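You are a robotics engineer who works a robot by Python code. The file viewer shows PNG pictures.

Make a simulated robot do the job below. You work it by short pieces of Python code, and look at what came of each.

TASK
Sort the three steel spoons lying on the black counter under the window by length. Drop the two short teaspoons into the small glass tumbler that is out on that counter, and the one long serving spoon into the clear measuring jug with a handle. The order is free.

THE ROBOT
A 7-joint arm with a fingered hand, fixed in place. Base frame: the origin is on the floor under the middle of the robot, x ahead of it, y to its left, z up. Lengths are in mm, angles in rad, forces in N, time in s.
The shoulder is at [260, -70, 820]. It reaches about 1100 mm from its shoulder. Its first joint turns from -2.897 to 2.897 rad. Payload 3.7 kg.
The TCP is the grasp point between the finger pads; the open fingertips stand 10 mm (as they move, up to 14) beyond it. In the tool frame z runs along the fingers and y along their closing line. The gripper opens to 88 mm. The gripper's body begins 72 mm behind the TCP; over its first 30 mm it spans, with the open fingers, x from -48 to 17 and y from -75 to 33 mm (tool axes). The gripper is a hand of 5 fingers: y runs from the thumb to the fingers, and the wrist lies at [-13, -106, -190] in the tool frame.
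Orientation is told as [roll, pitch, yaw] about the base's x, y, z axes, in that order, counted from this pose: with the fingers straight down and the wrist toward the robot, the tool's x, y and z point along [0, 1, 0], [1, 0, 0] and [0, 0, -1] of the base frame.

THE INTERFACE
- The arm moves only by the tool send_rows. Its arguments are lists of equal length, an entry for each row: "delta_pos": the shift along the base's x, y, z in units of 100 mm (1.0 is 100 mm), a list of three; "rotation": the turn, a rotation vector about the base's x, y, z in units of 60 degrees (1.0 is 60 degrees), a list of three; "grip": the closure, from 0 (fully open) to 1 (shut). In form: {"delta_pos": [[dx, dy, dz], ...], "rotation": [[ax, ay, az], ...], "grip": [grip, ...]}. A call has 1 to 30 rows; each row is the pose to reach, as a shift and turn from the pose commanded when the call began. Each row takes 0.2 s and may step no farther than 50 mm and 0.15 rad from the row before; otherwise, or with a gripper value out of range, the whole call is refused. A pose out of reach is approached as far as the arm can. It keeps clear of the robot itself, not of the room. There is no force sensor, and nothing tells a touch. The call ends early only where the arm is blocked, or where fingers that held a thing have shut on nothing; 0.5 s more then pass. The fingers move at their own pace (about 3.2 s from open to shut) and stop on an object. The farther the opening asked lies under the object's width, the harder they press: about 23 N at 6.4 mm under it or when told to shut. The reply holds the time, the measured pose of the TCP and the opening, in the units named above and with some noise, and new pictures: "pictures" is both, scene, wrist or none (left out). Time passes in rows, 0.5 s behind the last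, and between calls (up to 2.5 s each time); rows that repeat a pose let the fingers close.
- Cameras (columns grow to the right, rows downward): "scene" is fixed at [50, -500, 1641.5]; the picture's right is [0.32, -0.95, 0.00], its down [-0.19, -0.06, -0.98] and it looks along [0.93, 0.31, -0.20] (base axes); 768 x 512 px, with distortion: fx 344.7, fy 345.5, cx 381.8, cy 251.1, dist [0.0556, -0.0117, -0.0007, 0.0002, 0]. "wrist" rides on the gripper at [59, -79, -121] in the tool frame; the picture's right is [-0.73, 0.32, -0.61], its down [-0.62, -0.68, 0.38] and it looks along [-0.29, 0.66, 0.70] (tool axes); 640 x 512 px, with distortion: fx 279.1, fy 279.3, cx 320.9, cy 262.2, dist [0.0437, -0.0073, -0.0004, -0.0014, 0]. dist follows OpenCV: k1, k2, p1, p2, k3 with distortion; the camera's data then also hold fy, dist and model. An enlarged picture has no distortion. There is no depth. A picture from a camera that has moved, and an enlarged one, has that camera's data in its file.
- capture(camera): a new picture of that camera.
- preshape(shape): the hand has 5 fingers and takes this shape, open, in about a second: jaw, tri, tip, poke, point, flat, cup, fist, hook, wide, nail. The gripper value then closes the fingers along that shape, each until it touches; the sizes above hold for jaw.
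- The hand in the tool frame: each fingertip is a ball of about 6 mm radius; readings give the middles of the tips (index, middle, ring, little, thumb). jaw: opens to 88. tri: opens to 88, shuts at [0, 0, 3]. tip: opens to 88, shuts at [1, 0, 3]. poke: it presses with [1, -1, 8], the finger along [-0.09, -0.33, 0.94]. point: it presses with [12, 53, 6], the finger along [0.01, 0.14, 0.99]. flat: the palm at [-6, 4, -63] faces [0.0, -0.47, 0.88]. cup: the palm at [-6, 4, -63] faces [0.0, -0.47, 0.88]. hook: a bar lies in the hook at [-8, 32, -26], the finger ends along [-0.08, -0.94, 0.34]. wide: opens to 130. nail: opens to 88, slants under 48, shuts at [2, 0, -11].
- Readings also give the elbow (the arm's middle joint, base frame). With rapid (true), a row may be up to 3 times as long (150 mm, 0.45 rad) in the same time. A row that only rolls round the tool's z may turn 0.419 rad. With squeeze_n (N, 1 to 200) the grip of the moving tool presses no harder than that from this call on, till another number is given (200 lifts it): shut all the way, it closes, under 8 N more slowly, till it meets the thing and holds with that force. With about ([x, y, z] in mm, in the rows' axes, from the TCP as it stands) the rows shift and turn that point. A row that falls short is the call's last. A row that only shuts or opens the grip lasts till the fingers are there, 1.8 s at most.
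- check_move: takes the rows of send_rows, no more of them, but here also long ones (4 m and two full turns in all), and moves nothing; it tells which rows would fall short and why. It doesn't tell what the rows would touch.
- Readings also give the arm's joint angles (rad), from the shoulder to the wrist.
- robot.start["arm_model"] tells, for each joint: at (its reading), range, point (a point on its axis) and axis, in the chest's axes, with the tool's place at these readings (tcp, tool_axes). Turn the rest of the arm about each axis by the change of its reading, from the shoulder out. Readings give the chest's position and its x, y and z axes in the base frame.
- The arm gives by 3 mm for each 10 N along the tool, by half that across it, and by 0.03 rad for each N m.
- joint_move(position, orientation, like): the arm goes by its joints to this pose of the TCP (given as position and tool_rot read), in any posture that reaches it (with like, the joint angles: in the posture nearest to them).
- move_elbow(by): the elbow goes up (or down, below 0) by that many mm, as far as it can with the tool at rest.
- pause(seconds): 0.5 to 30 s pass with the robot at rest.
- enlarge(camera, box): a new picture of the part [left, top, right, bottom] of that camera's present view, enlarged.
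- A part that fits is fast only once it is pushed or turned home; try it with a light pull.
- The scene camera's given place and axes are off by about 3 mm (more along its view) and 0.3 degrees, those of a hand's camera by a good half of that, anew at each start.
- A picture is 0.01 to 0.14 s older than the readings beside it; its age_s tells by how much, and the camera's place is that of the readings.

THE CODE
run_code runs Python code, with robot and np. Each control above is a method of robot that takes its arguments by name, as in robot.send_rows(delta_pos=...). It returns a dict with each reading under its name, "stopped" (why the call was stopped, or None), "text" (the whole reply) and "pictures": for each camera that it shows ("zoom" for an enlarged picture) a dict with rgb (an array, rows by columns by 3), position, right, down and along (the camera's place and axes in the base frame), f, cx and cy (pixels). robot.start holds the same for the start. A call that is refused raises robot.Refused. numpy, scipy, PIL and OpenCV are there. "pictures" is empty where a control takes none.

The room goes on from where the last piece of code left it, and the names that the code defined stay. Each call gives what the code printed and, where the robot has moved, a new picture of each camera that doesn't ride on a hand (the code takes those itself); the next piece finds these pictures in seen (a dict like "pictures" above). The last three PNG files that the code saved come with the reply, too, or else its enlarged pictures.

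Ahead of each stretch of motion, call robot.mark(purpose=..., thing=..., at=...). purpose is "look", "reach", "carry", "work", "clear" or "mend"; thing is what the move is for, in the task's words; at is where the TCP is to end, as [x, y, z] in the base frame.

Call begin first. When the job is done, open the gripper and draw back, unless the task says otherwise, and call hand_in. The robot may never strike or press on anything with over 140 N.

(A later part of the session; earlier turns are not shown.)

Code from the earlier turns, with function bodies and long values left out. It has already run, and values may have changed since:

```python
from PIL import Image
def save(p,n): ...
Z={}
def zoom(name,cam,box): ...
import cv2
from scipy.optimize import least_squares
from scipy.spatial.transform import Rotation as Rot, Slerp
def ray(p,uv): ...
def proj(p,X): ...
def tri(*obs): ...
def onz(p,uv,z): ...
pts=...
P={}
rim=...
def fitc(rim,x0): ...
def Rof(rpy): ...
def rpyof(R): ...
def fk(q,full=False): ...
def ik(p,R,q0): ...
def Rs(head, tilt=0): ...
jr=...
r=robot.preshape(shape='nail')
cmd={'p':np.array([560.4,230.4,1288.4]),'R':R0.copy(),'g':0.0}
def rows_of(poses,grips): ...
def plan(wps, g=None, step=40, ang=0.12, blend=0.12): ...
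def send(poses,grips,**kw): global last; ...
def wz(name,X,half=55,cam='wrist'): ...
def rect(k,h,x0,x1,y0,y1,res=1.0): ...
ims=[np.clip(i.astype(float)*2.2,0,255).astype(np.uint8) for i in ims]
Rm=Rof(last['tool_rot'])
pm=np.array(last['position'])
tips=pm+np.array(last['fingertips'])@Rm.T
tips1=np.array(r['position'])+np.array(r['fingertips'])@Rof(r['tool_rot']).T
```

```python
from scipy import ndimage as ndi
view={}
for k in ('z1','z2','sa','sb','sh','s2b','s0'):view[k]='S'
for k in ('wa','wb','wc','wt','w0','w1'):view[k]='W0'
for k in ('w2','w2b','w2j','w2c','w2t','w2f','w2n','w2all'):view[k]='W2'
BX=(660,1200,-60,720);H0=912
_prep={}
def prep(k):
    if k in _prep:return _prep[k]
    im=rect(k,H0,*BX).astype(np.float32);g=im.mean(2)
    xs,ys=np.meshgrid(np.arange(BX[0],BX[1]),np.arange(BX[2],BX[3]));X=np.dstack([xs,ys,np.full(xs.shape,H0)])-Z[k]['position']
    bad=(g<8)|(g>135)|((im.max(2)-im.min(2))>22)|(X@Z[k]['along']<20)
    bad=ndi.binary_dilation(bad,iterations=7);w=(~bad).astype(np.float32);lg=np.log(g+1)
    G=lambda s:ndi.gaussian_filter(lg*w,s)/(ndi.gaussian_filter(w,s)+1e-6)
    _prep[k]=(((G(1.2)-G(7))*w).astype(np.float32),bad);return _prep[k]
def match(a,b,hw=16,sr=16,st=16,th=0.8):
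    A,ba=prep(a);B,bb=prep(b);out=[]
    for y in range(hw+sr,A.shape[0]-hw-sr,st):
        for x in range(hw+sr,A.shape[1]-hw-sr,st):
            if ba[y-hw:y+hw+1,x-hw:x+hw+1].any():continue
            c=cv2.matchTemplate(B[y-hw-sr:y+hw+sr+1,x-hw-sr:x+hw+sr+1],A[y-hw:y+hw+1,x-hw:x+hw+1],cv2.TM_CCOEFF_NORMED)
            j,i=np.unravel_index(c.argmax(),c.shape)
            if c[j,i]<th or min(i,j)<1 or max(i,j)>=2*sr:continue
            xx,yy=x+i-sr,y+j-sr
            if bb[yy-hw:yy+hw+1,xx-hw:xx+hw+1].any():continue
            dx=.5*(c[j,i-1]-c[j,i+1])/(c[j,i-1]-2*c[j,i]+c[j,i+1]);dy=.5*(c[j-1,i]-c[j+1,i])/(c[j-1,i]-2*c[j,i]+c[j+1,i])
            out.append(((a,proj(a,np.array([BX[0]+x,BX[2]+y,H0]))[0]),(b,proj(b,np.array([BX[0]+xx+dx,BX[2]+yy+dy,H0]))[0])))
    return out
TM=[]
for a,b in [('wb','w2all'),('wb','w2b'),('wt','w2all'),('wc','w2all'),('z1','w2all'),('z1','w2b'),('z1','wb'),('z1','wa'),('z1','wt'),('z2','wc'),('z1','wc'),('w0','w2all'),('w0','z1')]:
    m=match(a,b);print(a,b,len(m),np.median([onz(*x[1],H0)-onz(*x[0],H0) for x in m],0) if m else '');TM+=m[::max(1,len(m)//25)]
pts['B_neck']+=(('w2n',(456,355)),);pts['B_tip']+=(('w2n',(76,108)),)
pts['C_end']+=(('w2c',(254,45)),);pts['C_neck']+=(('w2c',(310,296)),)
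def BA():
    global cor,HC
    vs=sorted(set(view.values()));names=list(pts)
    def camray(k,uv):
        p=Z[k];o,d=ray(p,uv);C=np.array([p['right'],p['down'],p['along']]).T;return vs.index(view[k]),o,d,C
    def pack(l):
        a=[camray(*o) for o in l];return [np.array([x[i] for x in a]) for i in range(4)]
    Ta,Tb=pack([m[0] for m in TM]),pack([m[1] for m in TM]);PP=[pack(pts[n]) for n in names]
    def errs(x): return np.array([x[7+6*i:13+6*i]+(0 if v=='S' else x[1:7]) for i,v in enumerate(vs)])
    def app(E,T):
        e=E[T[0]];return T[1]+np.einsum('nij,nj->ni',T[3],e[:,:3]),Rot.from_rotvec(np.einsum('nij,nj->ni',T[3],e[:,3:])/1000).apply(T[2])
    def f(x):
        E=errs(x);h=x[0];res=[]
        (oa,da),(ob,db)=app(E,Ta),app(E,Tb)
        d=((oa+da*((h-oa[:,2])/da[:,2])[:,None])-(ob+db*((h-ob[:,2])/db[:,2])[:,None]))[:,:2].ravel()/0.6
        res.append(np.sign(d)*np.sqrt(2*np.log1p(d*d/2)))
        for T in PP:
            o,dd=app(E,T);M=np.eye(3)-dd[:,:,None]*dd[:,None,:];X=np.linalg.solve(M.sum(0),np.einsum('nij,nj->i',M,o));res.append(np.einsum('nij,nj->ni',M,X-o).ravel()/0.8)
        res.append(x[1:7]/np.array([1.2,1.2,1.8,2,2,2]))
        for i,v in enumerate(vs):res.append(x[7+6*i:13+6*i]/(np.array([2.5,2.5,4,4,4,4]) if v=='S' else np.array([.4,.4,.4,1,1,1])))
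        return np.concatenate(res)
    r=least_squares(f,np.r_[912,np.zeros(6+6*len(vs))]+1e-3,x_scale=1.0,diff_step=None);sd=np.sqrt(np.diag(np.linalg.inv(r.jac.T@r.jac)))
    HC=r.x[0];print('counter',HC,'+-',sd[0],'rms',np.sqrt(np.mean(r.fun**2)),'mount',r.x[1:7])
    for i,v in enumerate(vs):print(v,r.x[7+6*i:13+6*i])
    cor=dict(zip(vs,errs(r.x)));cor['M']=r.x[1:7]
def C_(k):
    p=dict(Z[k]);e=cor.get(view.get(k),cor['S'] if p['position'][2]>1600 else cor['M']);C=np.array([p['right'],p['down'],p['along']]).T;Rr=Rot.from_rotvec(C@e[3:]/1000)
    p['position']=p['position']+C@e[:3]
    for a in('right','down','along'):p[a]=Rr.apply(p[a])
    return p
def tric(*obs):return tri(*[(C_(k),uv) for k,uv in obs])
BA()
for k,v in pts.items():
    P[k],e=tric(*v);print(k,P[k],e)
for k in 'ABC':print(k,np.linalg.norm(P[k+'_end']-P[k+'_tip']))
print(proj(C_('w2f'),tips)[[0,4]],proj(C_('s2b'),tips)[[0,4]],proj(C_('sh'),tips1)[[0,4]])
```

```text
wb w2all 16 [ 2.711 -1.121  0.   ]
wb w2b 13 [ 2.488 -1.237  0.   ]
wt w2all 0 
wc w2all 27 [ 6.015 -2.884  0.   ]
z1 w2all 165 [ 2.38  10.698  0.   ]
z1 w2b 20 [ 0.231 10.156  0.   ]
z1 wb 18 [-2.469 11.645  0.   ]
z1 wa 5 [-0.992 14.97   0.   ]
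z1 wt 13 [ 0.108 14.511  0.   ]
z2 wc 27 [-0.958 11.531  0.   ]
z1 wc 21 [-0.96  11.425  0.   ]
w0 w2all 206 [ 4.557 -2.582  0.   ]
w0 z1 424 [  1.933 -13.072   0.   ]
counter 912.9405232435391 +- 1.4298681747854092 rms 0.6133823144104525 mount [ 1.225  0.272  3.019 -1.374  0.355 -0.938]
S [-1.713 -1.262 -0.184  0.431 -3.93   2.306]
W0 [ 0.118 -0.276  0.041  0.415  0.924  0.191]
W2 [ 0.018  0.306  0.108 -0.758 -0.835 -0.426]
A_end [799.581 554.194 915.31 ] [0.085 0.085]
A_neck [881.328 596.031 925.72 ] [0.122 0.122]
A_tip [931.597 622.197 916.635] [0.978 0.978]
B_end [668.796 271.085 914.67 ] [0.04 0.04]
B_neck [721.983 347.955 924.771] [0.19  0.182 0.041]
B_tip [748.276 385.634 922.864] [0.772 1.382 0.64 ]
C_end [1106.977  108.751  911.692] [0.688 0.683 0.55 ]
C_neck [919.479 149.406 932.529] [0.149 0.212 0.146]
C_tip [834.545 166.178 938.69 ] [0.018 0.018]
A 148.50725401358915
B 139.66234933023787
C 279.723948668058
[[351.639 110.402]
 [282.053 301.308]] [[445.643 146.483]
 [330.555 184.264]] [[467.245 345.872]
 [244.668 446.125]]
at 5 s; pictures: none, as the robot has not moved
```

```python
def fitc(rim,x0,zfix=None):
    cs={k:C_(k) for k in rim}
    def f(x):
        return [np.linalg.norm(onz(cs[k],uv,x[2] if zfix is None else zfix)[:2]-x[:2])-x[3] for k,l in rim.items() for uv in l]
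    r=least_squares(f,x0);return r.x,np.std(r.fun)
print('tumbler rim',fitc(rim,[890,430,1000,40]))
print('tumbler base',fitc({'w2t':[(5,197),(60,243),(160,300),(260,340),(350,357),(440,351),(488,326)]},[890,430,912,36],HC))
print('tumbler floor',fitc({'w2t':[(10,130),(100,203),(200,255),(300,287),(400,297),(470,275),(493,235),(470,160),(400,77),(310,5)],'wt':[(152,345),(175,298),(230,281),(300,302),(355,355),(374,410),(355,450),(300,463),(230,445),(175,400)]},[890,430,925,33]))
print('jug base',fitc({'z2':[(512,348),(545,352),(580,346),(610,329),(623,305)],'w2c':[(363,135),(371,172),(400,222),(440,263),(475,282),(492,272)]},[1080,0,912,50],HC))
for z in (1055,1060,1065,1070):print('jug rim',z,fitc(jr,[1080,0,z,60],z))
print('spout',tric(('z2',(583,69)),('w2j',(362,27))))
def onplane(k,uv,a,b):
    o,d=ray(C_(k),uv);n=np.cross(b-a,[0,0,1]);X=o+d*((a-o)@n)/(d@n);u=(b-a)[:2];u/=np.linalg.norm(u);return (X-a)[:2]@u,X[2]
def profile(k,n,th=120):
    a,b=P[n+'_end'],P[n+'_neck'];u=np.r_[(b-a)[:2],0];L=np.linalg.norm(u);u/=L;v=np.cross([0,0,1],u);c=C_(k);g=np.asarray(c['rgb']).astype(float).mean(2);out=[]
    for sx in np.linspace(0.08,0.95,9)*L:
        ts=np.arange(-25,25,0.1);X=a+sx*u+ts[:,None]*v;X[:,2]=HC+7;uv=proj(c,X);val=ndi.map_coordinates(g,[uv[:,1],uv[:,0]],order=1);i=np.where(val>th)[0]
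        if len(i):out.append((*onplane(k,uv[(i[0]+i[-1])//2],a,b),ts[i[-1]]-ts[i[0]]))
    print(k,n,'s,z,width\n',np.array(out).T.round(1))
profile('wb','B');profile('w2b','B');profile('sb','B');profile('sa','A',110);profile('wa','A');profile('z2','C',150);profile('wc','C')
for n in 'ABC':
    d=P[n+'_neck']-P[n+'_end'];print(n,np.degrees(np.arctan2(d[1],d[0])))
```

```text
tumbler rim (array([ 892.762,  429.053, 1005.025,   40.423]), np.float64(0.8120294942584193))
tumbler base (array([893.834, 429.36 , 912.   ,  35.214]), np.float64(0.1098533003297858))
tumbler floor (array([891.718, 429.329, 924.329,  32.587]), np.float64(0.716879656454045))
jug base (array([1074.224,  -10.672,  911.829,   49.612]), np.float64(1.6383689519121405))
jug rim 1055 (array([1079.576,   -5.595, 1054.656,   60.48 ]), np.float64(0.8567005620595811))
jug rim 1060 (array([1070.813,   -9.786, 1059.977,   59.966]), np.float64(0.8494128889438113))
jug rim 1065 (array([1062.051,  -13.978, -454.271,   59.451]), np.float64(0.8421252158759882))
jug rim 1070 (array([1053.289,  -18.17 , 1046.458,   58.937]), np.float64(0.8348375431009676))
spout (array([1154.281,   -1.207, 1054.727]), array([1.157, 1.157]))
wb B s,z,width
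 [[  8.1  18.4  28.3  38.2  47.9  57.5  67.1  76.7  86.3]
 [916.9 916.6 917.9 919.1 920.9 922.7 924.2 925.4 926.6]
 [  9.1   8.8   8.3   7.4   6.7   5.9   5.1   4.2   4.1]]
w2b B s,z,width
 [[  7.6  17.8  34.5  37.2  48.1  58.8  69.2  79.4  89.3]
 [920.2 920.2 935.2 918.  920.  921.8 923.7 925.3 925.9]
 [ 49.9  49.9  25.7   7.9   7.1   6.1   5.1   4.4   5. ]]
sb B s,z,width
 [[  5.8  16.   24.7  34.9  43.6  52.3  60.9  69.6  78.2]
 [921.1 921.1 922.1 922.1 923.1 924.1 925.1 926.  927. ]
 [  8.7   8.4   8.    7.4   6.6   5.8   5.1   4.3   3.9]]
sa A s,z,width
 [[ 15.7  24.8  32.9  40.5  47.9  55.6  63.2  70.9  78.8]
 [914.6 915.2 916.4 917.9 919.5 920.8 922.3 923.6 924.8]
 [  8.7   8.3   8.    7.5   6.9   6.2   5.4   4.8   4. ]]
wa A s,z,width
 [[  9.7  19.8  29.4  38.4  47.   55.1  64.   72.9  81.8]
 [917.1 917.1 917.6 918.6 920.2 922.3 923.3 924.3 925.3]
 [  8.8   8.6   8.1   7.5   6.7   6.    5.3   4.5   3.8]]
z2 C s,z,width
 [[  7.9  27.8  49.4  74.6 102.4 127.9 152.7 175.7 195. ]
 [913.7 912.8 913.3 916.9 923.1 927.3 931.3 933.7 932.6]
 [ 15.4  16.3  12.   10.2  12.3  10.    8.6   8.4  16.9]]
wc C s,z,width
 [[  27.3   45.    65.6   87.5  203.9  224.8  154.9  174.1  189.1]
 [ 929.1  926.9  926.9  928.  1013.5 1017.3  933.7  932.6  927. ]
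 [  14.8   16.8   15.    13.    29.7   28.7    8.1    8.1   14.7]]
A 27.102743791990196
B 55.32031173448337
C 167.7658974824109
at 5 s; pictures: none, as the robot has not moved
```

```python
def axis(n):
    u=np.r_[(P[n+'_neck']-P[n+'_end'])[:2],0];return u/np.linalg.norm(u)
RB=Rs(55.3);gB=P['B_end']+39*axis('B');pB=gB-RB@np.array([1.3,-0.8,0])+np.array([0.8,0,0]);pB[2]=920
robot.mark(purpose='reach',thing='near teaspoon',at=[float(pB[0]),float(pB[1]),907])
po,gr=plan([(pB+[0,0,20],RB),(pB,RB)],g=0.795,step=19)
send(po,gr,pictures='wrist');Z['w3']=last['pictures']['wrist']
zoom('w3all','wrist',[0,0,560,448]);zoom('w3f','wrist',[220,230,420,390]);wz('s3',[695,308,925],40,'scene')
for k in('w3','w3all','w3f'):view[k]='W3'
def tipsw(r=None):
    r=r or last;return (np.array(r['position'])+np.array(r['fingertips'])@Rof(r['tool_rot']).T)[[0,4]]
print(tipsw(),tipsw().mean(0),gB)
```

```text
t: 5.7
position: [689.9, 303.1, 920.2]
tool_rot: [-0.003, 0.003, -0.611]
finger_gap: 17.2
shape: nail
fingertips: [[2.4, 14.1, -11.7], [-7.4, -3.2, -40.1], [-21.0, -6.2, -47.0], [-30.7, -7.7, -51.8], [2.4, -14.9, -10.6]]
joint angles: [-0.639, 0.255, 0.311, 1.799, -0.78, 1.213, 1.878]
elbow: [376.8, 33.6, 1262.7]
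joints allow a turn about the tool's z of: [2.094, -1.222]
chest position: [260.3, 0.7, 820.4]
chest axes: [[1.0, 0.0, -0.001], [0.0, 1.0, -0.0003], [0.001, 0.0003, 1.0]] 
stopped None cmd [691.705 301.633 920.   ] [ 0.     0.    -0.606]
[[702.875 296.985 931.85 ]
 [679.117 313.621 930.837]] [690.996 305.303 931.344] [690.987 303.157 914.67 ]
at 6 s; pictures: scene, w3all.png, w3f.png, s3.png
```

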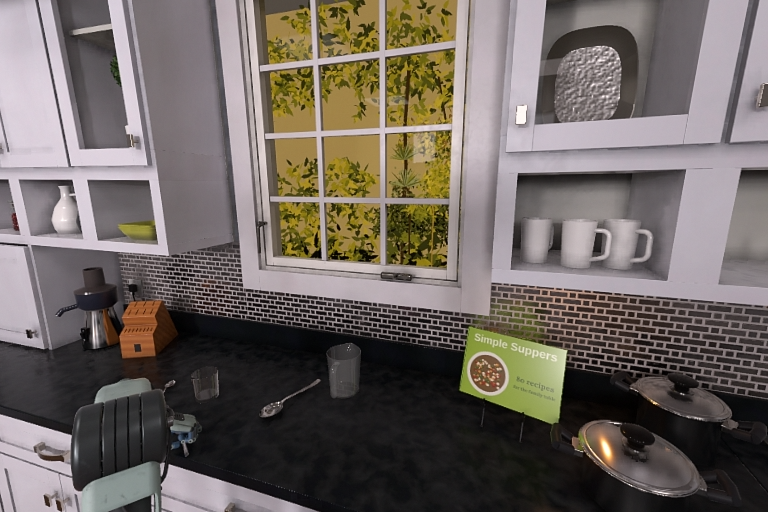

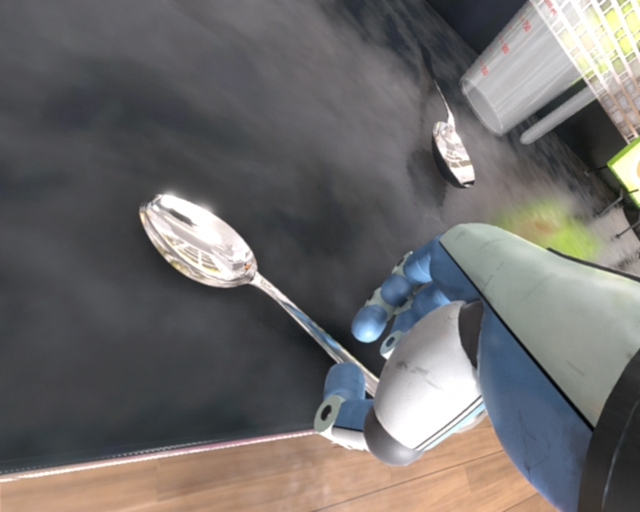

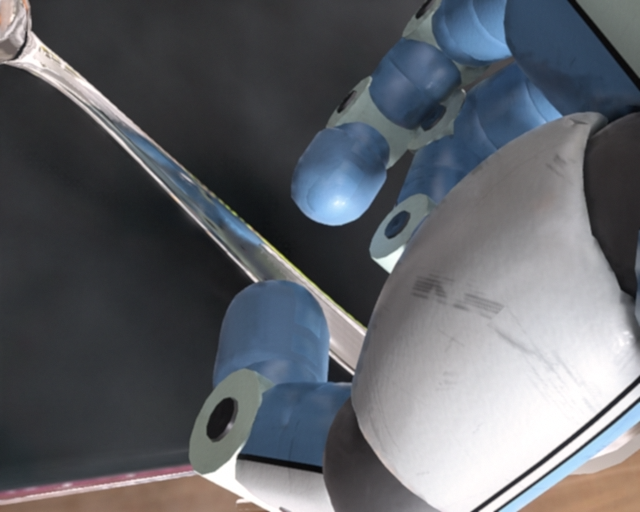

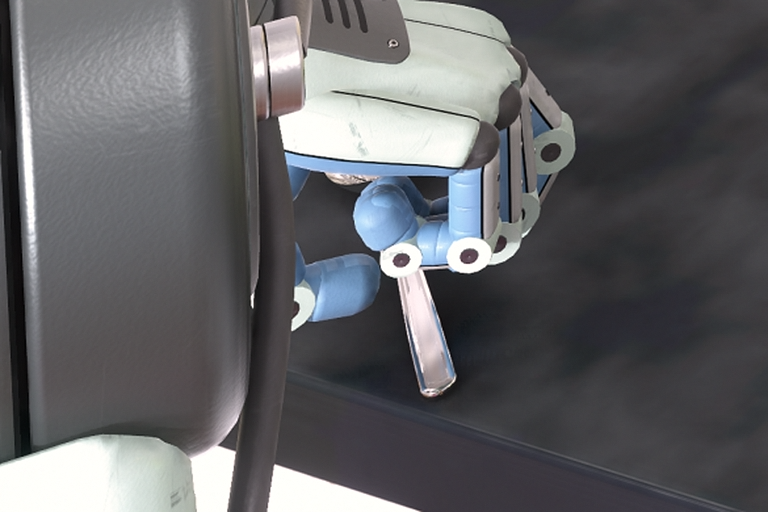

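```python
view['s3']='S'
for a,b in [('w2all','w3all'),('z1','w3all'),('wb','w3all'),('w2b','w3all')]:
    m=match(a,b,th=0.75);print(a,b,len(m),np.median([onz(*x[1],H0)-onz(*x[0],H0) for x in m],0) if m else '');TM+=m[::max(1,len(m)//25)]
pts['B_neck']+=(('w3all',(254,278)),)
BA()
for k,v in pts.items():
    P[k],e=tric(*v);print(k,P[k],e)
t=tipsw();print(proj(C_('w3f'),t),proj(C_('s3'),t))
print('offset in tool',(t.mean(0)-P['B_end'])@Rs(np.degrees(np.arctan2(*axis('B')[1::-1]))))
```

```text
w2all w3all 137 [-0.363  1.171  0.   ]
z1 w3all 94 [ 2.007 11.615  0.   ]
wb w3all 12 [ 2.507 -0.373  0.   ]
w2b w3all 15 [-0.012  1.246  0.   ]
counter 911.9501582482037 +- 1.3654765227935517 rms 0.6653732437775427 mount [ 1.088  0.144  3.178 -1.582  0.854 -1.17 ]
S [-0.937 -1.535 -1.413  0.411 -3.623  2.13 ]
W0 [ 0.082 -0.294  0.064  0.565  0.756  0.421]
W2 [-0.456  0.159  0.431 -0.58  -1.459 -0.008]
W3 [ 0.495  0.151 -0.338 -0.381  0.917 -0.706]
A_end [800.402 554.63  914.303] [0.075 0.075]
A_neck [882.317 596.542 924.712] [0.107 0.107]
A_tip [932.696 622.755 915.595] [0.996 0.996]
B_end [669.347 271.075 913.691] [0.035 0.035]
B_neck [722.518 347.883 924.11 ] [0.211 0.293 0.247 0.419]
B_tip [749.002 385.826 921.863] [0.769 1.391 0.646]
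C_end [1108.373  108.364  910.71 ] [0.686 0.681 0.541]
C_neck [920.489 149.134 931.588] [0.152 0.206 0.139]
C_tip [835.392 165.956 937.765] [0.019 0.019]
[[343.553 185.261]
 [277.335 335.082]] [[457.698 236.603]
 [345.661 282.293]]
offset in tool [ 40.465  -1.683 -17.653]
at 6 s; pictures: none, as the robot has not moved
```

```python
p=cmd['p']+1.5*RB[:,1];p1=p.copy();p1[2]=911;p2=p.copy();p2[2]=906
send([(p1,RB),(p2,RB)],[0.795]*2,pictures='none');print(tipsw())
send([(p2,RB)],[1.0],squeeze_n=8,pictures='none');print(tipsw())
zoom('w4f','wrist',[220,230,420,390]);wz('s4',[695,308,925],40,'scene');
```

```text
t: 6.6
position: [692.0, 301.9, 908.4]
tool_rot: [-0.001, 0.001, -0.609]
finger_gap: 18.4
shape: nail
fingertips: [[2.4, 15.0, -10.9], [-7.2, -3.4, -40.4], [-20.6, -6.6, -46.0], [-30.7, -7.7, -51.8], [2.3, -16.5, -11.5]]
joint angles: [-0.639, 0.262, 0.307, 1.819, -0.792, 1.192, 1.899]
elbow: [381.0, 34.5, 1263.6]
joints allow a turn about the tool's z of: [2.094, -1.047]
chest position: [260.2, 0.6, 820.5]
chest axes: [[1.0, 0.0, -0.0008], [0.0, 1.0, -0.0002], [0.0008, 0.0002, 1.0]] 
stopped None cmd [692.938 300.779 906.   ] [ 0.     0.    -0.606]
[[705.691 295.291 919.283]
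 [679.798 313.228 919.914]]
t: 8.9
position: [692.1, 300.6, 907.6]
tool_rot: [0.002, 0.0, -0.608]
finger_gap: 8.9
shape: nail
fingertips: [[3.5, 11.7, -12.1], [-6.9, -1.9, -43.2], [-20.7, -5.9, -48.7], [-29.7, -5.9, -55.0], [1.7, -3.9, -13.2]]
joint angles: [-0.639, 0.262, 0.305, 1.822, -0.796, 1.185, 1.902]
elbow: [381.0, 34.5, 1263.6]
joints allow a turn about the tool's z of: [2.094, -1.047]
chest position: [260.3, 0.6, 820.4]
chest axes: [[1.0, 0.0, -0.0009], [0.0, 1.0, -0.0002], [0.0009, 0.0002, 1.0]] 
stopped None cmd [692.938 300.779 906.   ] [ 0.     0.    -0.606]
[[703.689 296.77  919.707]
 [689.855 304.201 920.803]]
at 9 s; pictures: scene, w4f.png, s4.png
```

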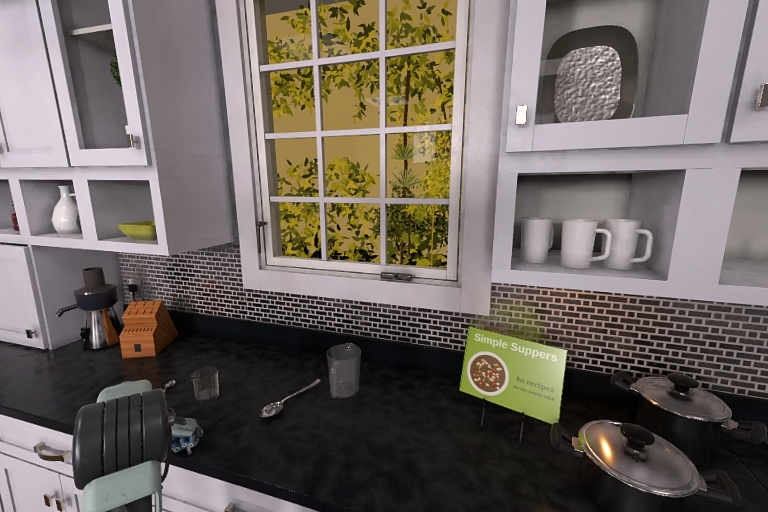

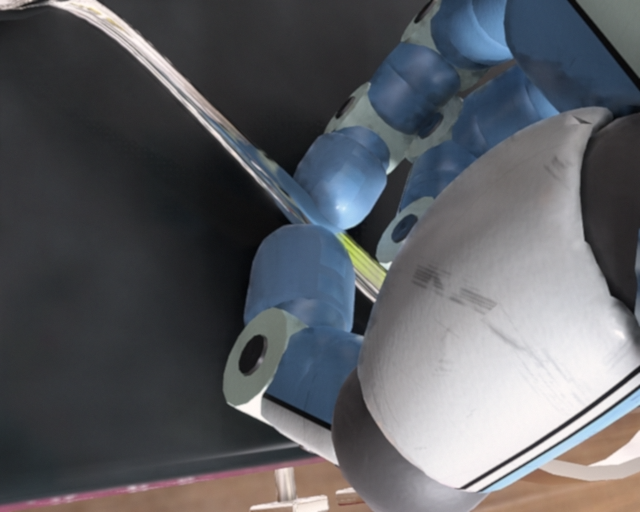

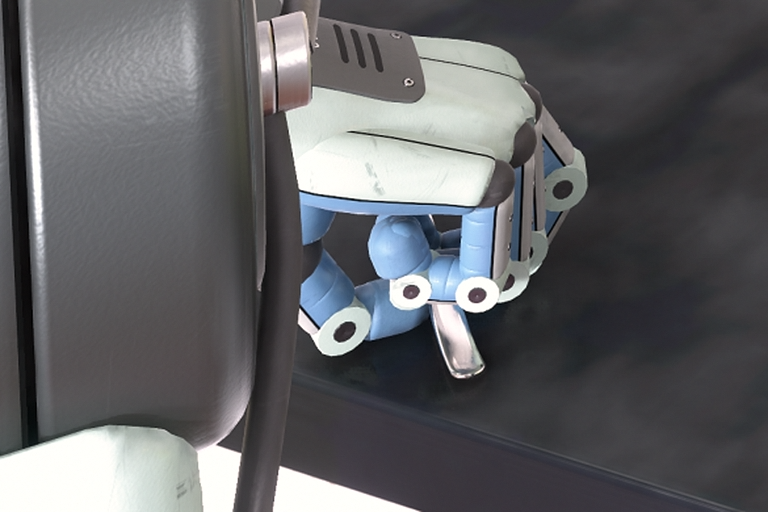

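```python
robot.mark(purpose='carry',thing='near teaspoon',at=[905,415,1032])
p=cmd['p'].copy();send([(p+[0,0,dz],RB) for dz in (8,16,24,32,42)],[1.0]*5,pictures='none');print(tipsw())
zoom('w5all','wrist',[0,0,560,448]);zoom('w5f','wrist',[220,230,420,390]);wz('s5',[705,325,955],50,'scene');
```

```text
t: 10.3
position: [692.1, 301.7, 949.0]
tool_rot: [0.0, 0.002, -0.608]
finger_gap: 0.1
shape: nail
fingertips: [[2.9, 5.9, -10.5], [-6.6, -3.6, -39.9], [-21.1, -5.8, -46.6], [-30.3, -6.6, -52.5], [1.8, -4.2, -11.0]]
joint angles: [-0.635, 0.23, 0.311, 1.758, -0.761, 1.251, 1.827]
elbow: [369.7, 28.7, 1265.9]
joints allow a turn about the tool's z of: [1.92, -1.222]
chest position: [260.3, 0.7, 820.4]
chest axes: [[1.0, 0.0, -0.001], [0.0, 1.0, -0.0003], [0.001, 0.0003, 1.0]]
stopped in row 5: the held thing left the tool; the commanded pose is now the measured one 
stopped stopped in row 5: the held thing left the tool; the commanded pose is now the measured one cmd [692.938 300.779 948.   ] [ 0.     0.    -0.606]
[[698.616 300.698 959.488]
 [689.699 305.564 960.008]]
at 10 s; pictures: scene, w5all.png, w5f.png, s5.png
```

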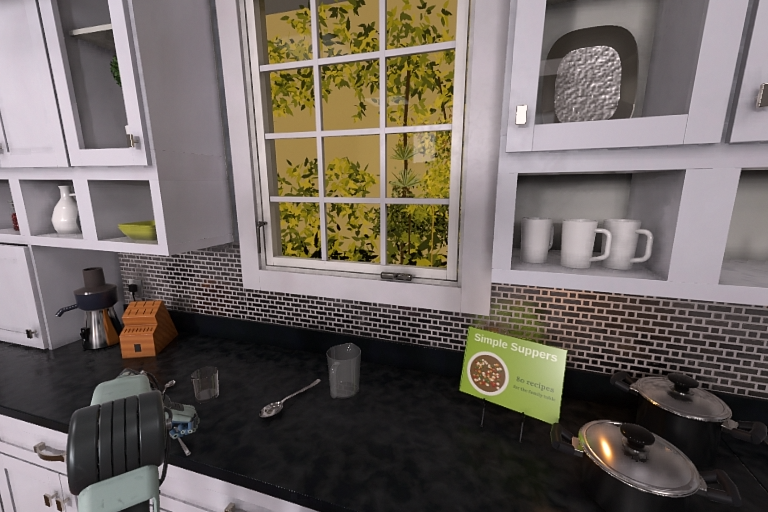

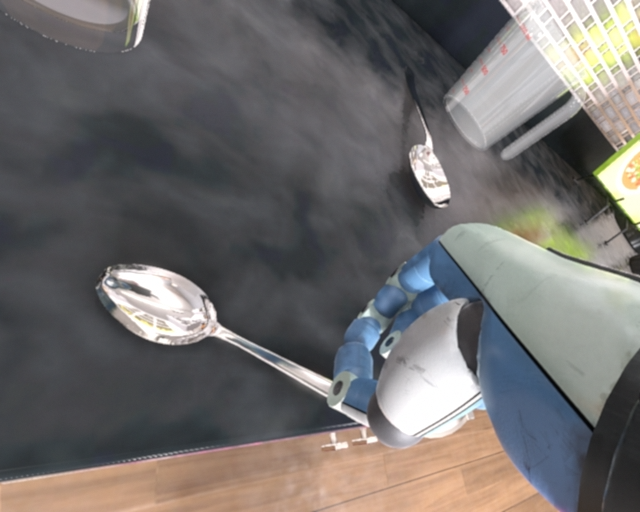

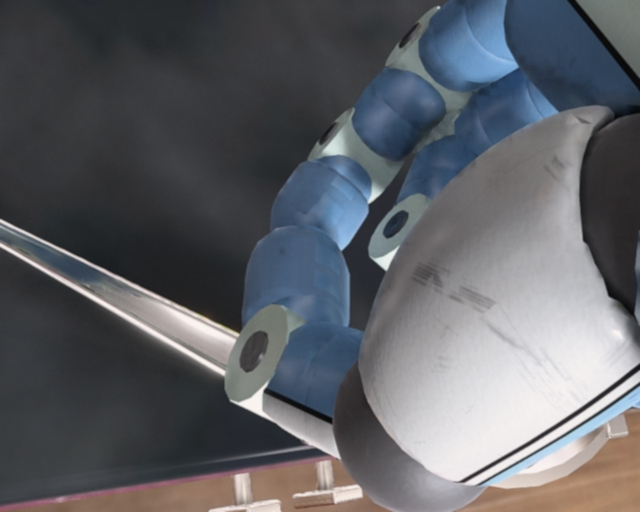

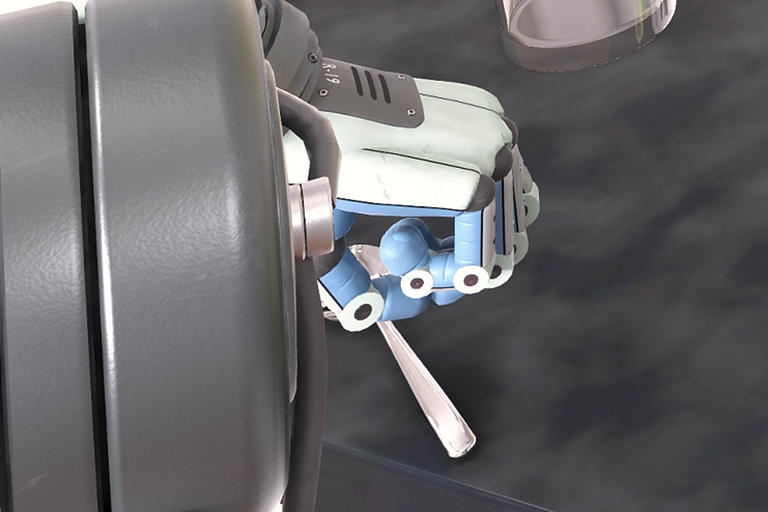

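```python
def sync(): cmd['p']=np.array(last['position'],float);cmd['R']=Rof(last['tool_rot'])
sync()
for k in('w5all','w5f'):view[k]='W5'
view['s5']='S'
for a,b in [('w2all','w5all'),('z1','w5all'),('w3all','w5all')]:
    m=match(a,b,th=0.75);TM+=m[::max(1,len(m)//25)]
BA()
for k,v in pts.items():P[k],e=tric(*v)
print(P['B_end'],P['B_neck'])
def edges(k,n,th=110,z=10):
    a,b=P[n+'_end'],P[n+'_neck'];u=axis(n);L=np.linalg.norm((b-a)[:2]);c=C_(k);g=np.asarray(c['rgb']).astype(float).max(2);out=[]
    for sx in np.arange(0.5,1,0.06)*L:
        zs=np.arange(HC-2,HC+30,0.1);X=np.tile(a+sx*u,(len(zs),1));X[:,2]=zs;uv=proj(c,X);val=ndi.map_coordinates(g,[uv[:,1],uv[:,0]],order=1);i=np.where(val>th)[0]
        if len(i):out.append((sx,zs[i[0]],zs[i[-1]],(zs[i[0]]+zs[i[-1]])/2))
    print(k,np.array(out).T.round(1))
edges('w3f','B')
P['D_neck']=onz(C_('w5all'),(217,329),P['B_neck'][2]);P['D_end']=onz(C_('s5'),(464,455),P['B_end'][2]);P['D_tip']=onz(C_('w5all'),(101,278),P['B_tip'][2])
print(P['D_end'],P['D_neck'],P['D_tip'],np.linalg.norm(P['D_end']-P['D_neck']),np.linalg.norm(P['B_end']-P['B_neck']))
head=lambda n:np.degrees(np.arctan2(*axis(n)[1::-1]))
print(head('D'));edges('w5f','D')
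```

```text
counter 912.0485881597926 +- 1.3484222862347102 rms 0.6884563274641771 mount [ 0.987  0.152  2.869 -1.653  0.411 -1.04 ]
S [-1.213 -1.315 -1.244  0.355 -3.859  2.259]
W0 [ 0.073 -0.242  0.063  0.457  0.833  0.201]
W2 [-0.408  0.523  0.411 -0.645 -1.01  -0.211]
W3 [ 0.589  0.564 -0.346 -0.23   0.891 -0.464]
W5 [-0.143 -0.828  0.014  0.004 -0.611  0.214]
[668.868 271.288 913.793] [722.027 348.097 924.191]
w3f [[ 46.7  52.3  57.9  63.5  69.1  74.7  80.3  85.9  91.5]
 [913.9 915.3 916.7 918.1 919.5 920.7 921.7 921.9 920.6]
 [941.9 941.9 925.3 925.9 926.6 927.3 928.  928.6 928.9]
 [927.9 928.6 921.  922.  923.1 924.  924.9 925.3 924.8]]
[672.757 268.958 913.793] [711.229 352.44  924.191] [729.701 394.448 921.954] 92.50688440681262 93.986482000897
65.25791842508468
w5f [[ 46.   51.5  57.   62.5  68.   73.5  79.1]
 [910.1 911.4 912.7 913.8 914.9 916.  925.7]
 [927.3 927.2 927.2 927.1 927.2 927.1 927.1]
 [918.7 919.3 920.  920.5 921.1 921.6 926.4]]
at 10 s; pictures: none, as the robot has not moved
```

```python
gD=P['D_neck']-(93.4-63)*axis('D')
robot.mark(purpose='mend',thing='near teaspoon',at=[float(gD[0]),float(gD[1]),924])
last=robot.preshape(shape='tri');print(last['text']);cmd['g']=0.0
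RD=Rs(head('D'),-6)
pD=gD.copy();pD[2]=936
n=10;sl=Slerp([0,1],Rot.from_matrix([cmd['R'],RD]));us=np.arange(1,n+1)/n
po=[(cmd['p']+(pD-cmd['p'])*u,sl(u).as_matrix()) for u in us]
send(po,[0.77]*n,pictures='none')
def tipsw(r=None):
    r=r or last;return (np.array(r['position'])+np.array(r['fingertips'])@Rof(r['tool_rot']).T)[[0,1,4]]
def rel(n):
    t=tipsw();u=axis(n);d=t-P[n+'_neck'];print('tips: along (from neck), across (to fingers), z\n',np.c_[d@u,d@np.cross(u,[0,0,1]),t[:,2]].round(1))
rel('D')
zoom('w6f','wrist',[200,220,420,396]);wz('s6',[700,325,935],40,'scene');
```

```text
t: 11.2
position: [692.1, 301.6, 948.7]
tool_rot: [0.0, 0.002, -0.608]
finger_gap: 81.3
shape: tri
fingertips: [[7.2, 46.9, 3.3], [-7.9, 46.9, 4.7], [-21.1, -5.8, -46.6], [-29.5, -7.5, -52.6], [-0.5, -47.5, 2.1]]
joint angles: [-0.635, 0.23, 0.311, 1.758, -0.761, 1.251, 1.827]
elbow: [369.7, 28.7, 1265.9]
chest position: [260.3, 0.7, 820.4]
chest axes: [[1.0, 0.0, -0.001], [0.0, 1.0, -0.0003], [0.001, 0.0003, 1.0]]
t: 13.8
position: [697.5, 326.7, 936.9]
tool_rot: [0.108, 0.004, -0.433]
finger_gap: 19.0
shape: tri
fingertips: [[6.8, 15.8, 3.5], [-7.7, 15.4, 4.0], [-21.0, -6.0, -46.1], [-29.5, -7.5, -52.6], [-0.2, -16.4, 3.4]]
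joint angles: [-0.62, 0.209, 0.323, 1.824, -0.812, 1.03, 1.799]
elbow: [364.4, 20.5, 1266.1]
joints allow a turn about the tool's z of: [2.269, -0.873]
chest position: [260.3, 0.6, 820.4]
chest axes: [[1.0, 0.0, -0.001], [0.0, 1.0, -0.0003], [0.001, 0.0003, 1.0]] 
stopped None cmd [698.506 324.831 936.   ] [ 0.105  0.    -0.432]
tips: along (from neck), across (to fingers), z
 [[-22.   14.1 934.1]
 [-36.4  13.7 932. ]
 [-28.9 -18.1 933.6]]
at 14 s; pictures: scene, w6f.png, s6.png
```

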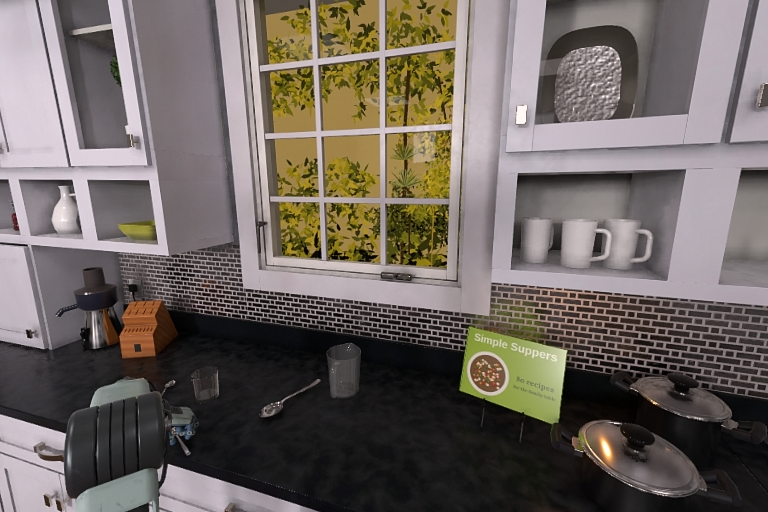

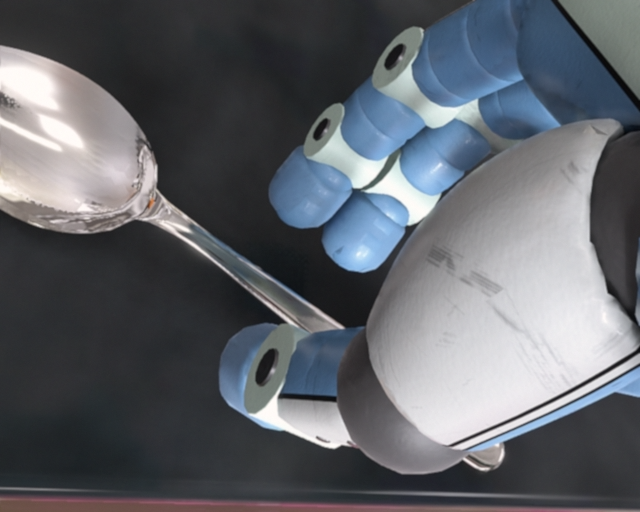

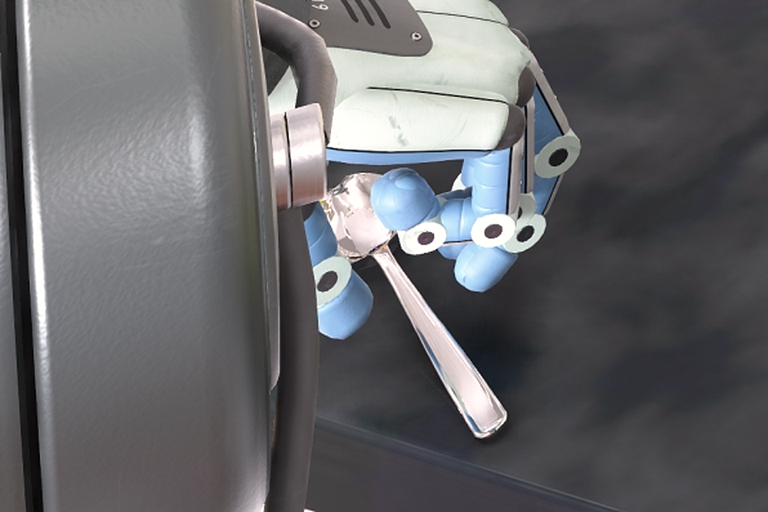

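```python
print(onz(C_('w6f'),(156,206),P['B_neck'][2]),P['D_neck'],proj(C_('w6f'),tipsw()))
p=cmd['p']+2.0*RD[:,1]
send([(p+[0,0,-8],RD),(p+[0,0,-12.3],RD)],[0.77]*2,pictures='none');rel('D')
send([(cmd['p'],RD)],[1.0],squeeze_n=12,pictures='none');rel('D')
zoom('w7f','wrist',[200,220,420,396]);wz('s7',[700,325,935],40,'scene');
```

```text
[712.104 353.116 924.191] [711.229 352.44  924.191] [[306.33  200.666]
 [357.806 246.282]
 [269.446 364.686]]
t: 14.6
position: [700.0, 323.6, 925.3]
tool_rot: [0.108, 0.002, -0.433]
finger_gap: 19.1
shape: tri
fingertips: [[6.8, 15.8, 3.5], [-6.6, 15.4, 3.6], [-21.0, -6.0, -46.1], [-29.5, -7.5, -52.6], [-0.2, -16.4, 3.4]]
joint angles: [-0.62, 0.22, 0.318, 1.84, -0.826, 1.011, 1.819]
elbow: [366.1, 20.9, 1264.6]
joints allow a turn about the tool's z of: [2.269, -0.873]
chest position: [260.3, 0.6, 820.4]
chest axes: [[1.0, 0.0, -0.0009], [0.0, 1.0, -0.0003], [0.0009, 0.0003, 1.0]] 
stopped None cmd [700.322 323.994 923.7  ] [ 0.105  0.    -0.432]
tips: along (from neck), across (to fingers), z
 [[-23.8  17.7 922.5]
 [-37.1  17.3 921. ]
 [-30.7 -14.5 921.9]]
t: 16.1
position: [700.1, 324.7, 923.5]
tool_rot: [0.106, 0.004, -0.433]
finger_gap: 1.5
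shape: tri
fingertips: [[6.4, 6.0, 2.3], [-7.2, 3.5, 1.6], [-20.6, -6.4, -49.5], [-29.6, -6.8, -53.9], [-0.5, 0.3, 0.1]]
joint angles: [-0.621, 0.222, 0.318, 1.841, -0.826, 1.011, 1.82]
elbow: [366.1, 20.9, 1264.6]
joints allow a turn about the tool's z of: [2.269, -0.873]
chest position: [260.3, 0.7, 820.4]
chest axes: [[1.0, 0.0, -0.001], [0.0, 1.0, -0.0003], [0.001, 0.0003, 1.0]] 
stopped None cmd [700.322 323.994 923.7  ] [ 0.105  0.    -0.432]
tips: along (from neck), across (to fingers), z
 [[-23.3   7.5 921.9]
 [-36.8   5.  921.1]
 [-30.3   1.8 923.3]]
at 16 s; pictures: scene, w7f.png, s7.png
```

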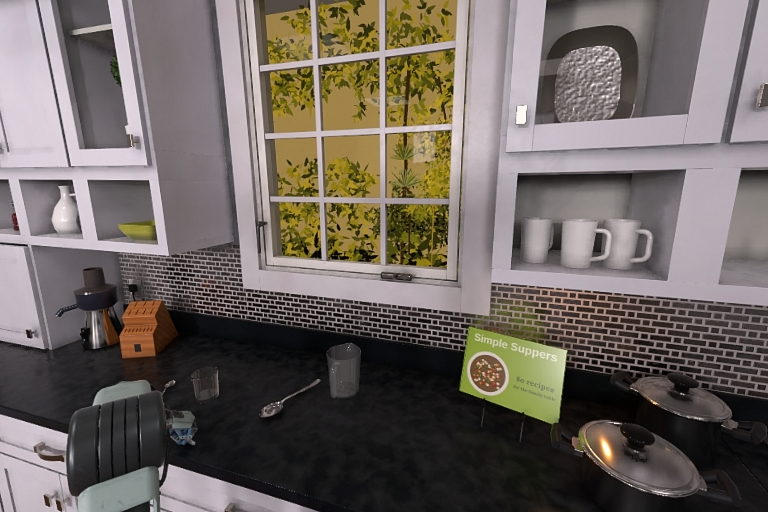

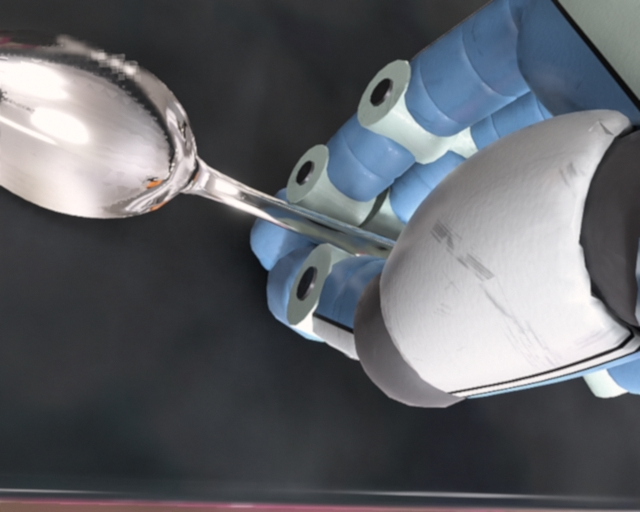

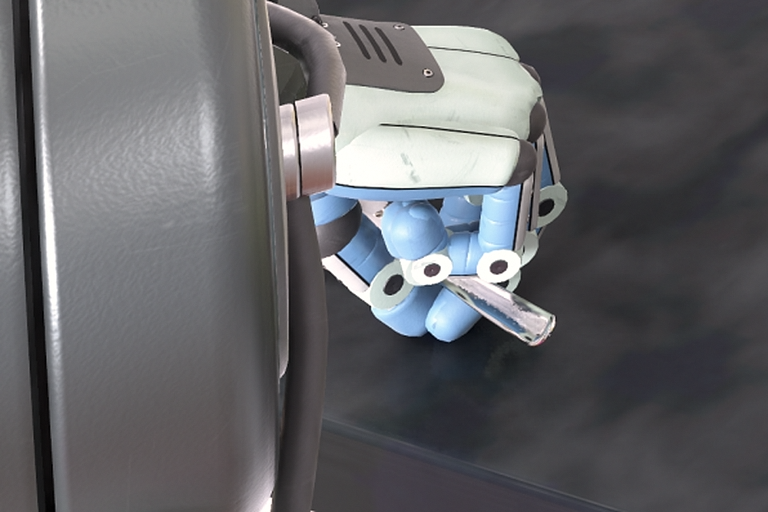

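```python
zoom('w7g','wrist',[265,255,365,335]);zoom('w7all','wrist',[100,160,480,464]);wz('s7g',[700,315,932],20,'scene');
def totool(X,r=None):
    r=r or last;return (np.array(X)-np.array(r['position']))@Rof(r['tool_rot'])
for z in (924,928,932,936):print(z,'neck',totool(onz(C_('w7f'),(192,174),z)),'end',totool(onz(C_('s7'),(542,335),z)))
c=C_('w7f');o,d1=ray(c,(192,174));_,d2=ray(c,(388,250));n=np.cross(d1,d2);o2,d=ray(C_('s7'),(470,290));X=o2+d*((o-o2)@n)/(d@n);print(X,totool(X))
```

```text
924 neck [29.586  2.394  2.635] end [-44.124  19.249  -5.275]
928 neck [30.472 -0.189 -1.283] end [-49.104  17.76   -9.822]
932 neck [31.357 -2.772 -5.2  ] end [-54.085  16.27  -14.368]
936 neck [32.243 -5.356 -9.118] end [-59.065  14.781 -18.915]
[718.892 327.375 910.57 ] [ 8.894 15.987 13.885]
at 16 s; pictures: w7g.png, w7all.png, s7g.png
```

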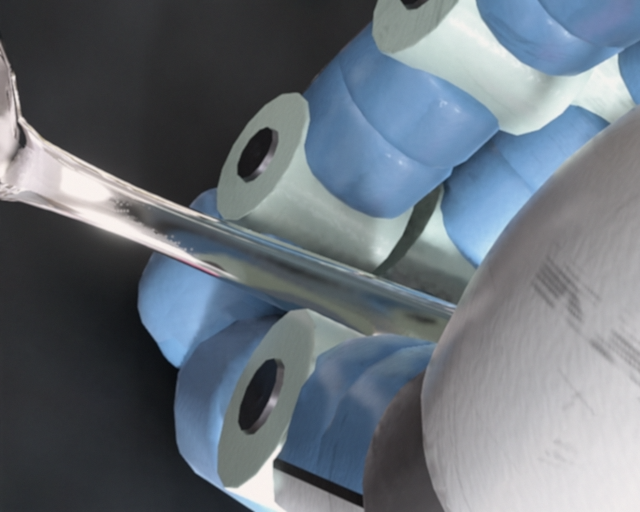

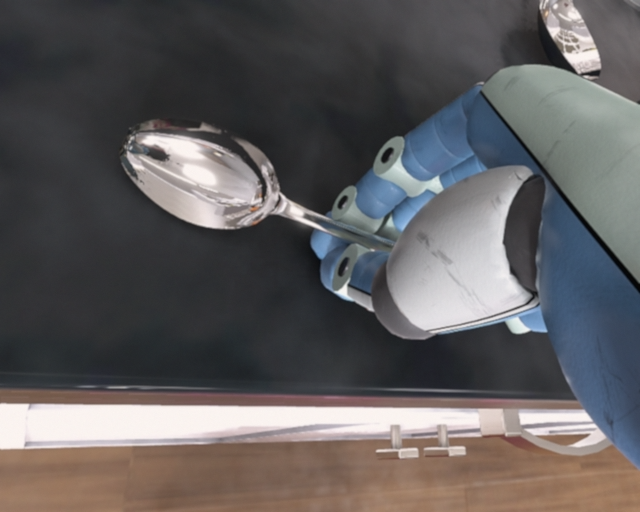

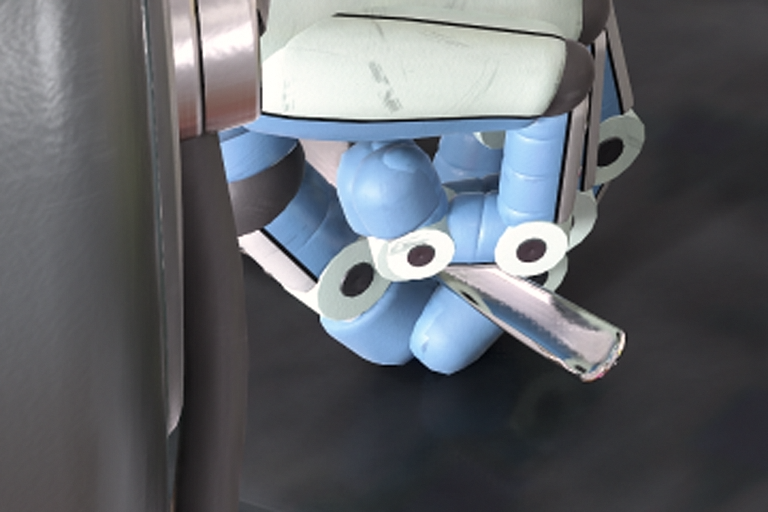

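```python
def model(n):
    u=axis(n);return {k:np.array([(P[n+'_'+k]-P[n+'_neck'])@u,0,P[n+'_'+k][2]-P[n+'_neck'][2]]) for k in('end','neck','tip')}
MB=model('B');print(MB)
def fitspoon(M,obs,x0,rollw=0.1):
    rs=[(k,ray(C_(v),uv)) for k,v,uv in obs]
    def pose(x):R=Rot.from_euler('xyz',x[3:],degrees=True);return {k:x[:3]+R.apply(m) for k,m in M.items()}
    def f(x):
        Q=pose(x);return np.r_[np.concatenate([np.cross(Q[k]-o,d) for k,(o,d) in rs]),rollw*(x[3]-x0[3])]
    r=least_squares(f,x0);return r.x,pose(r.x),np.abs(r.fun).max()
x,Q,e=fitspoon(MB,[('tip','w7all',(126,143)),('neck','w7all',(279,203)),('end','s7g',(612,358))],np.r_[P['D_neck'],0,10,70]);print(x,Q,e,{k:totool(v) for k,v in Q.items()})
print(proj(C_('s7g'),tipsw()),proj(C_('w7g'),tipsw()))
```

```text
{'end': array([-93.41 ,   0.   , -10.398]), 'neck': array([0., 0., 0.]), 'tip': array([46.254,  0.   , -2.237])}
[713.55  351.193 928.077  -5.506  12.011  73.54 ] {'end': array([688.009, 261.224, 937.392]), 'neck': array([713.55 , 351.193, 928.077]), 'tip': array([726.443, 394.076, 916.273])} 0.6700204834962875 {'end': array([-60.862,  15.604, -20.509]), 'neck': array([30.01 ,  1.074, -1.414]), 'tip': array([72.844, -5.169, 15.039])}
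[[425.092 273.369]
 [436.366 320.53 ]
 [403.652 301.444]] [[241.898 289.456]
 [352.034 400.937]
 [292.724 382.207]]
at 16 s; pictures: none, as the robot has not moved
```

```python
r6=dict(position=[697.5,326.7,936.9],tool_rot=[0.108,0.004,-0.433],fingertips=[[6.8,15.8,3.5],[-7.7,15.4,4.0],[0,0,0],[0,0,0],[-0.2,-16.4,3.4]])
def overlay(k,t,box,sc=4,rad=6,extra=None):
    c=C_(k);im=np.asarray(c['rgb']).astype(np.uint8)[box[1]:box[3],box[0]:box[2]];im=cv2.resize(im,None,fx=sc,fy=sc,interpolation=cv2.INTER_CUBIC)
    f=lambda X:((proj(c,X)-box[:2]+.5)*sc).astype(np.int32)
    for X in t:
        d=X-c['position'];d/=np.linalg.norm(d);a=np.cross(d,[0,0,1]);a/=np.linalg.norm(a);b=np.cross(d,a);th=np.linspace(0,6.283,40)[:,None]
        cv2.polylines(im,[f(X+rad*(np.cos(th)*a+np.sin(th)*b))],True,(255,0,0),1)
    if extra is not None:cv2.polylines(im,[f(extra)],False,(0,255,0),1)
    return im
sx=np.array([0,18,28,38,48,58,63.5,69,75,80,86,93.4]);hz=np.array([913.8,915.3,916.4,917.7,919.4,921,922,923.1,924,924.9,925.3,924.2])
cl=P['D_neck']+(sx-93.4)[:,None]*axis('D');cl[:,2]=hz
Image.fromarray(overlay('w6f',tipsw(r6),np.array([140,120,440,450]),3,extra=cl)).save('o1.png')
Image.fromarray(overlay('s6',tipsw(r6),np.array([290,190,560,450]),3,extra=cl)).save('o2.png')
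print(tric(('w6f',(356,238)),('s6',(479,268))),tipsw(r6)[1])
```

```text
(array([711.098, 312.254, 928.78 ]), array([0.586, 0.586])) [708.43  313.689 932.032]
at 16 s; pictures: o1.png, o2.png
```

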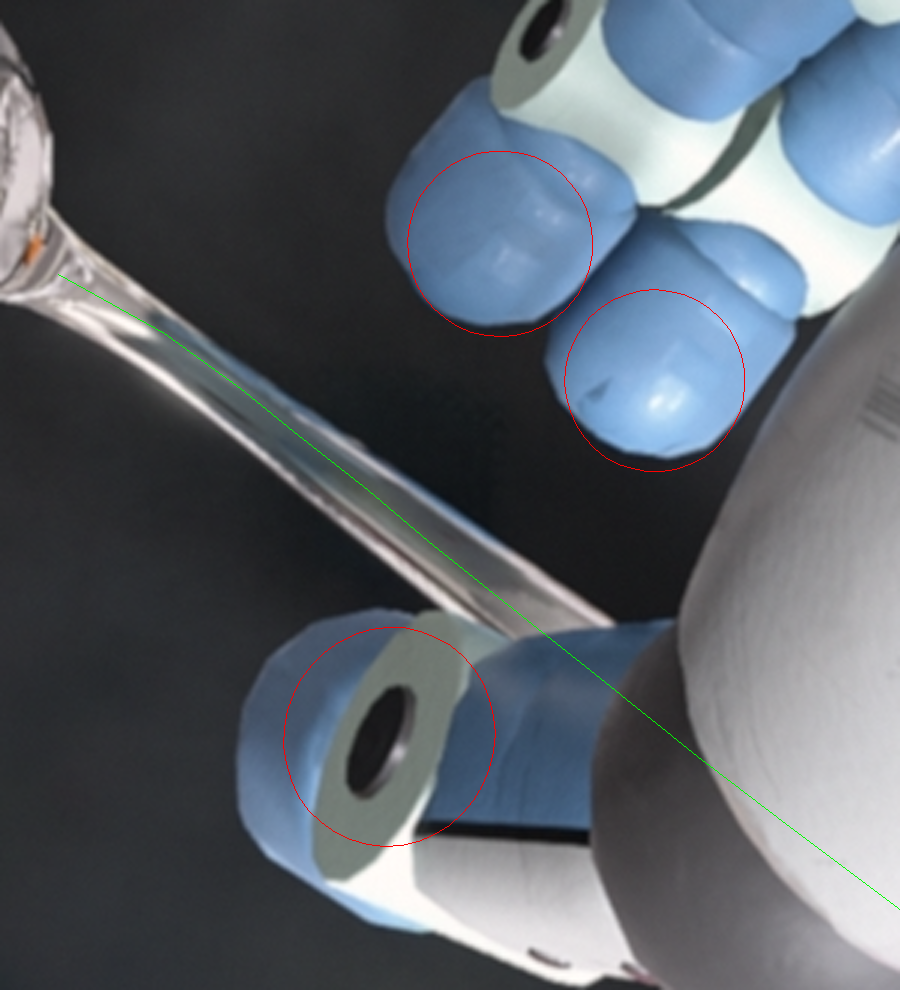

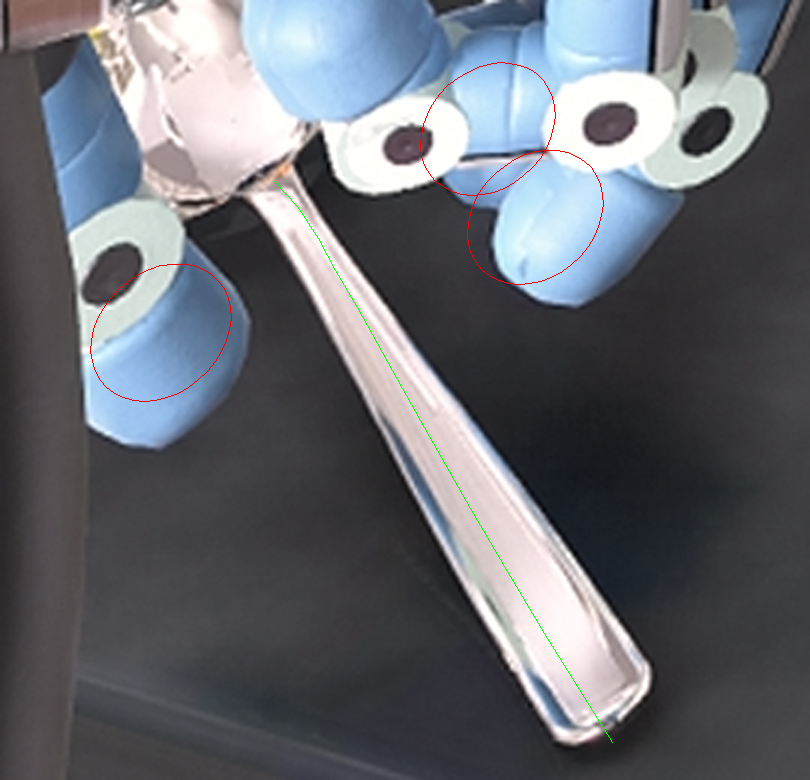

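```python
robot.mark(purpose='mend',thing='near teaspoon',at=[703,315,926])
RD=Rs(72,-8)
p=cmd['p'].copy()
send([(p,cmd['R']),(p+[0.5,-0.5,1],Rs(68,-7)),(p+[2,-2,3],RD)],[0.8]*3,squeeze_n=4,pictures='none')
zoom('w8all','wrist',[100,160,480,464]);zoom('w8g','wrist',[255,245,375,341]);wz('s8g',[700,305,928],22,'scene');
```

```text
t: 17.8
position: [700.6, 322.4, 925.3]
tool_rot: [0.143, -0.004, -0.314]
finger_gap: 18.5
shape: tri
fingertips: [[7.3, 14.4, 3.4], [-6.9, 16.3, 3.7], [-21.3, -5.9, -46.5], [-30.7, -7.7, -52.1], [0.6, -15.9, 1.4]]
joint angles: [-0.588, 0.183, 0.321, 1.887, -0.836, 0.885, 1.742]
elbow: [355.7, 8.5, 1269.7]
joints allow a turn about the tool's z of: [2.443, -0.698]
chest position: [260.3, 0.6, 820.4]
chest axes: [[1.0, 0.0001, -0.001], [-0.0001, 1.0, -0.0003], [0.001, 0.0003, 1.0]] 
stopped None cmd [702.322 321.994 926.7  ] [ 0.14   0.    -0.314]
at 18 s; pictures: scene, w8all.png, w8g.png, s8g.png
```

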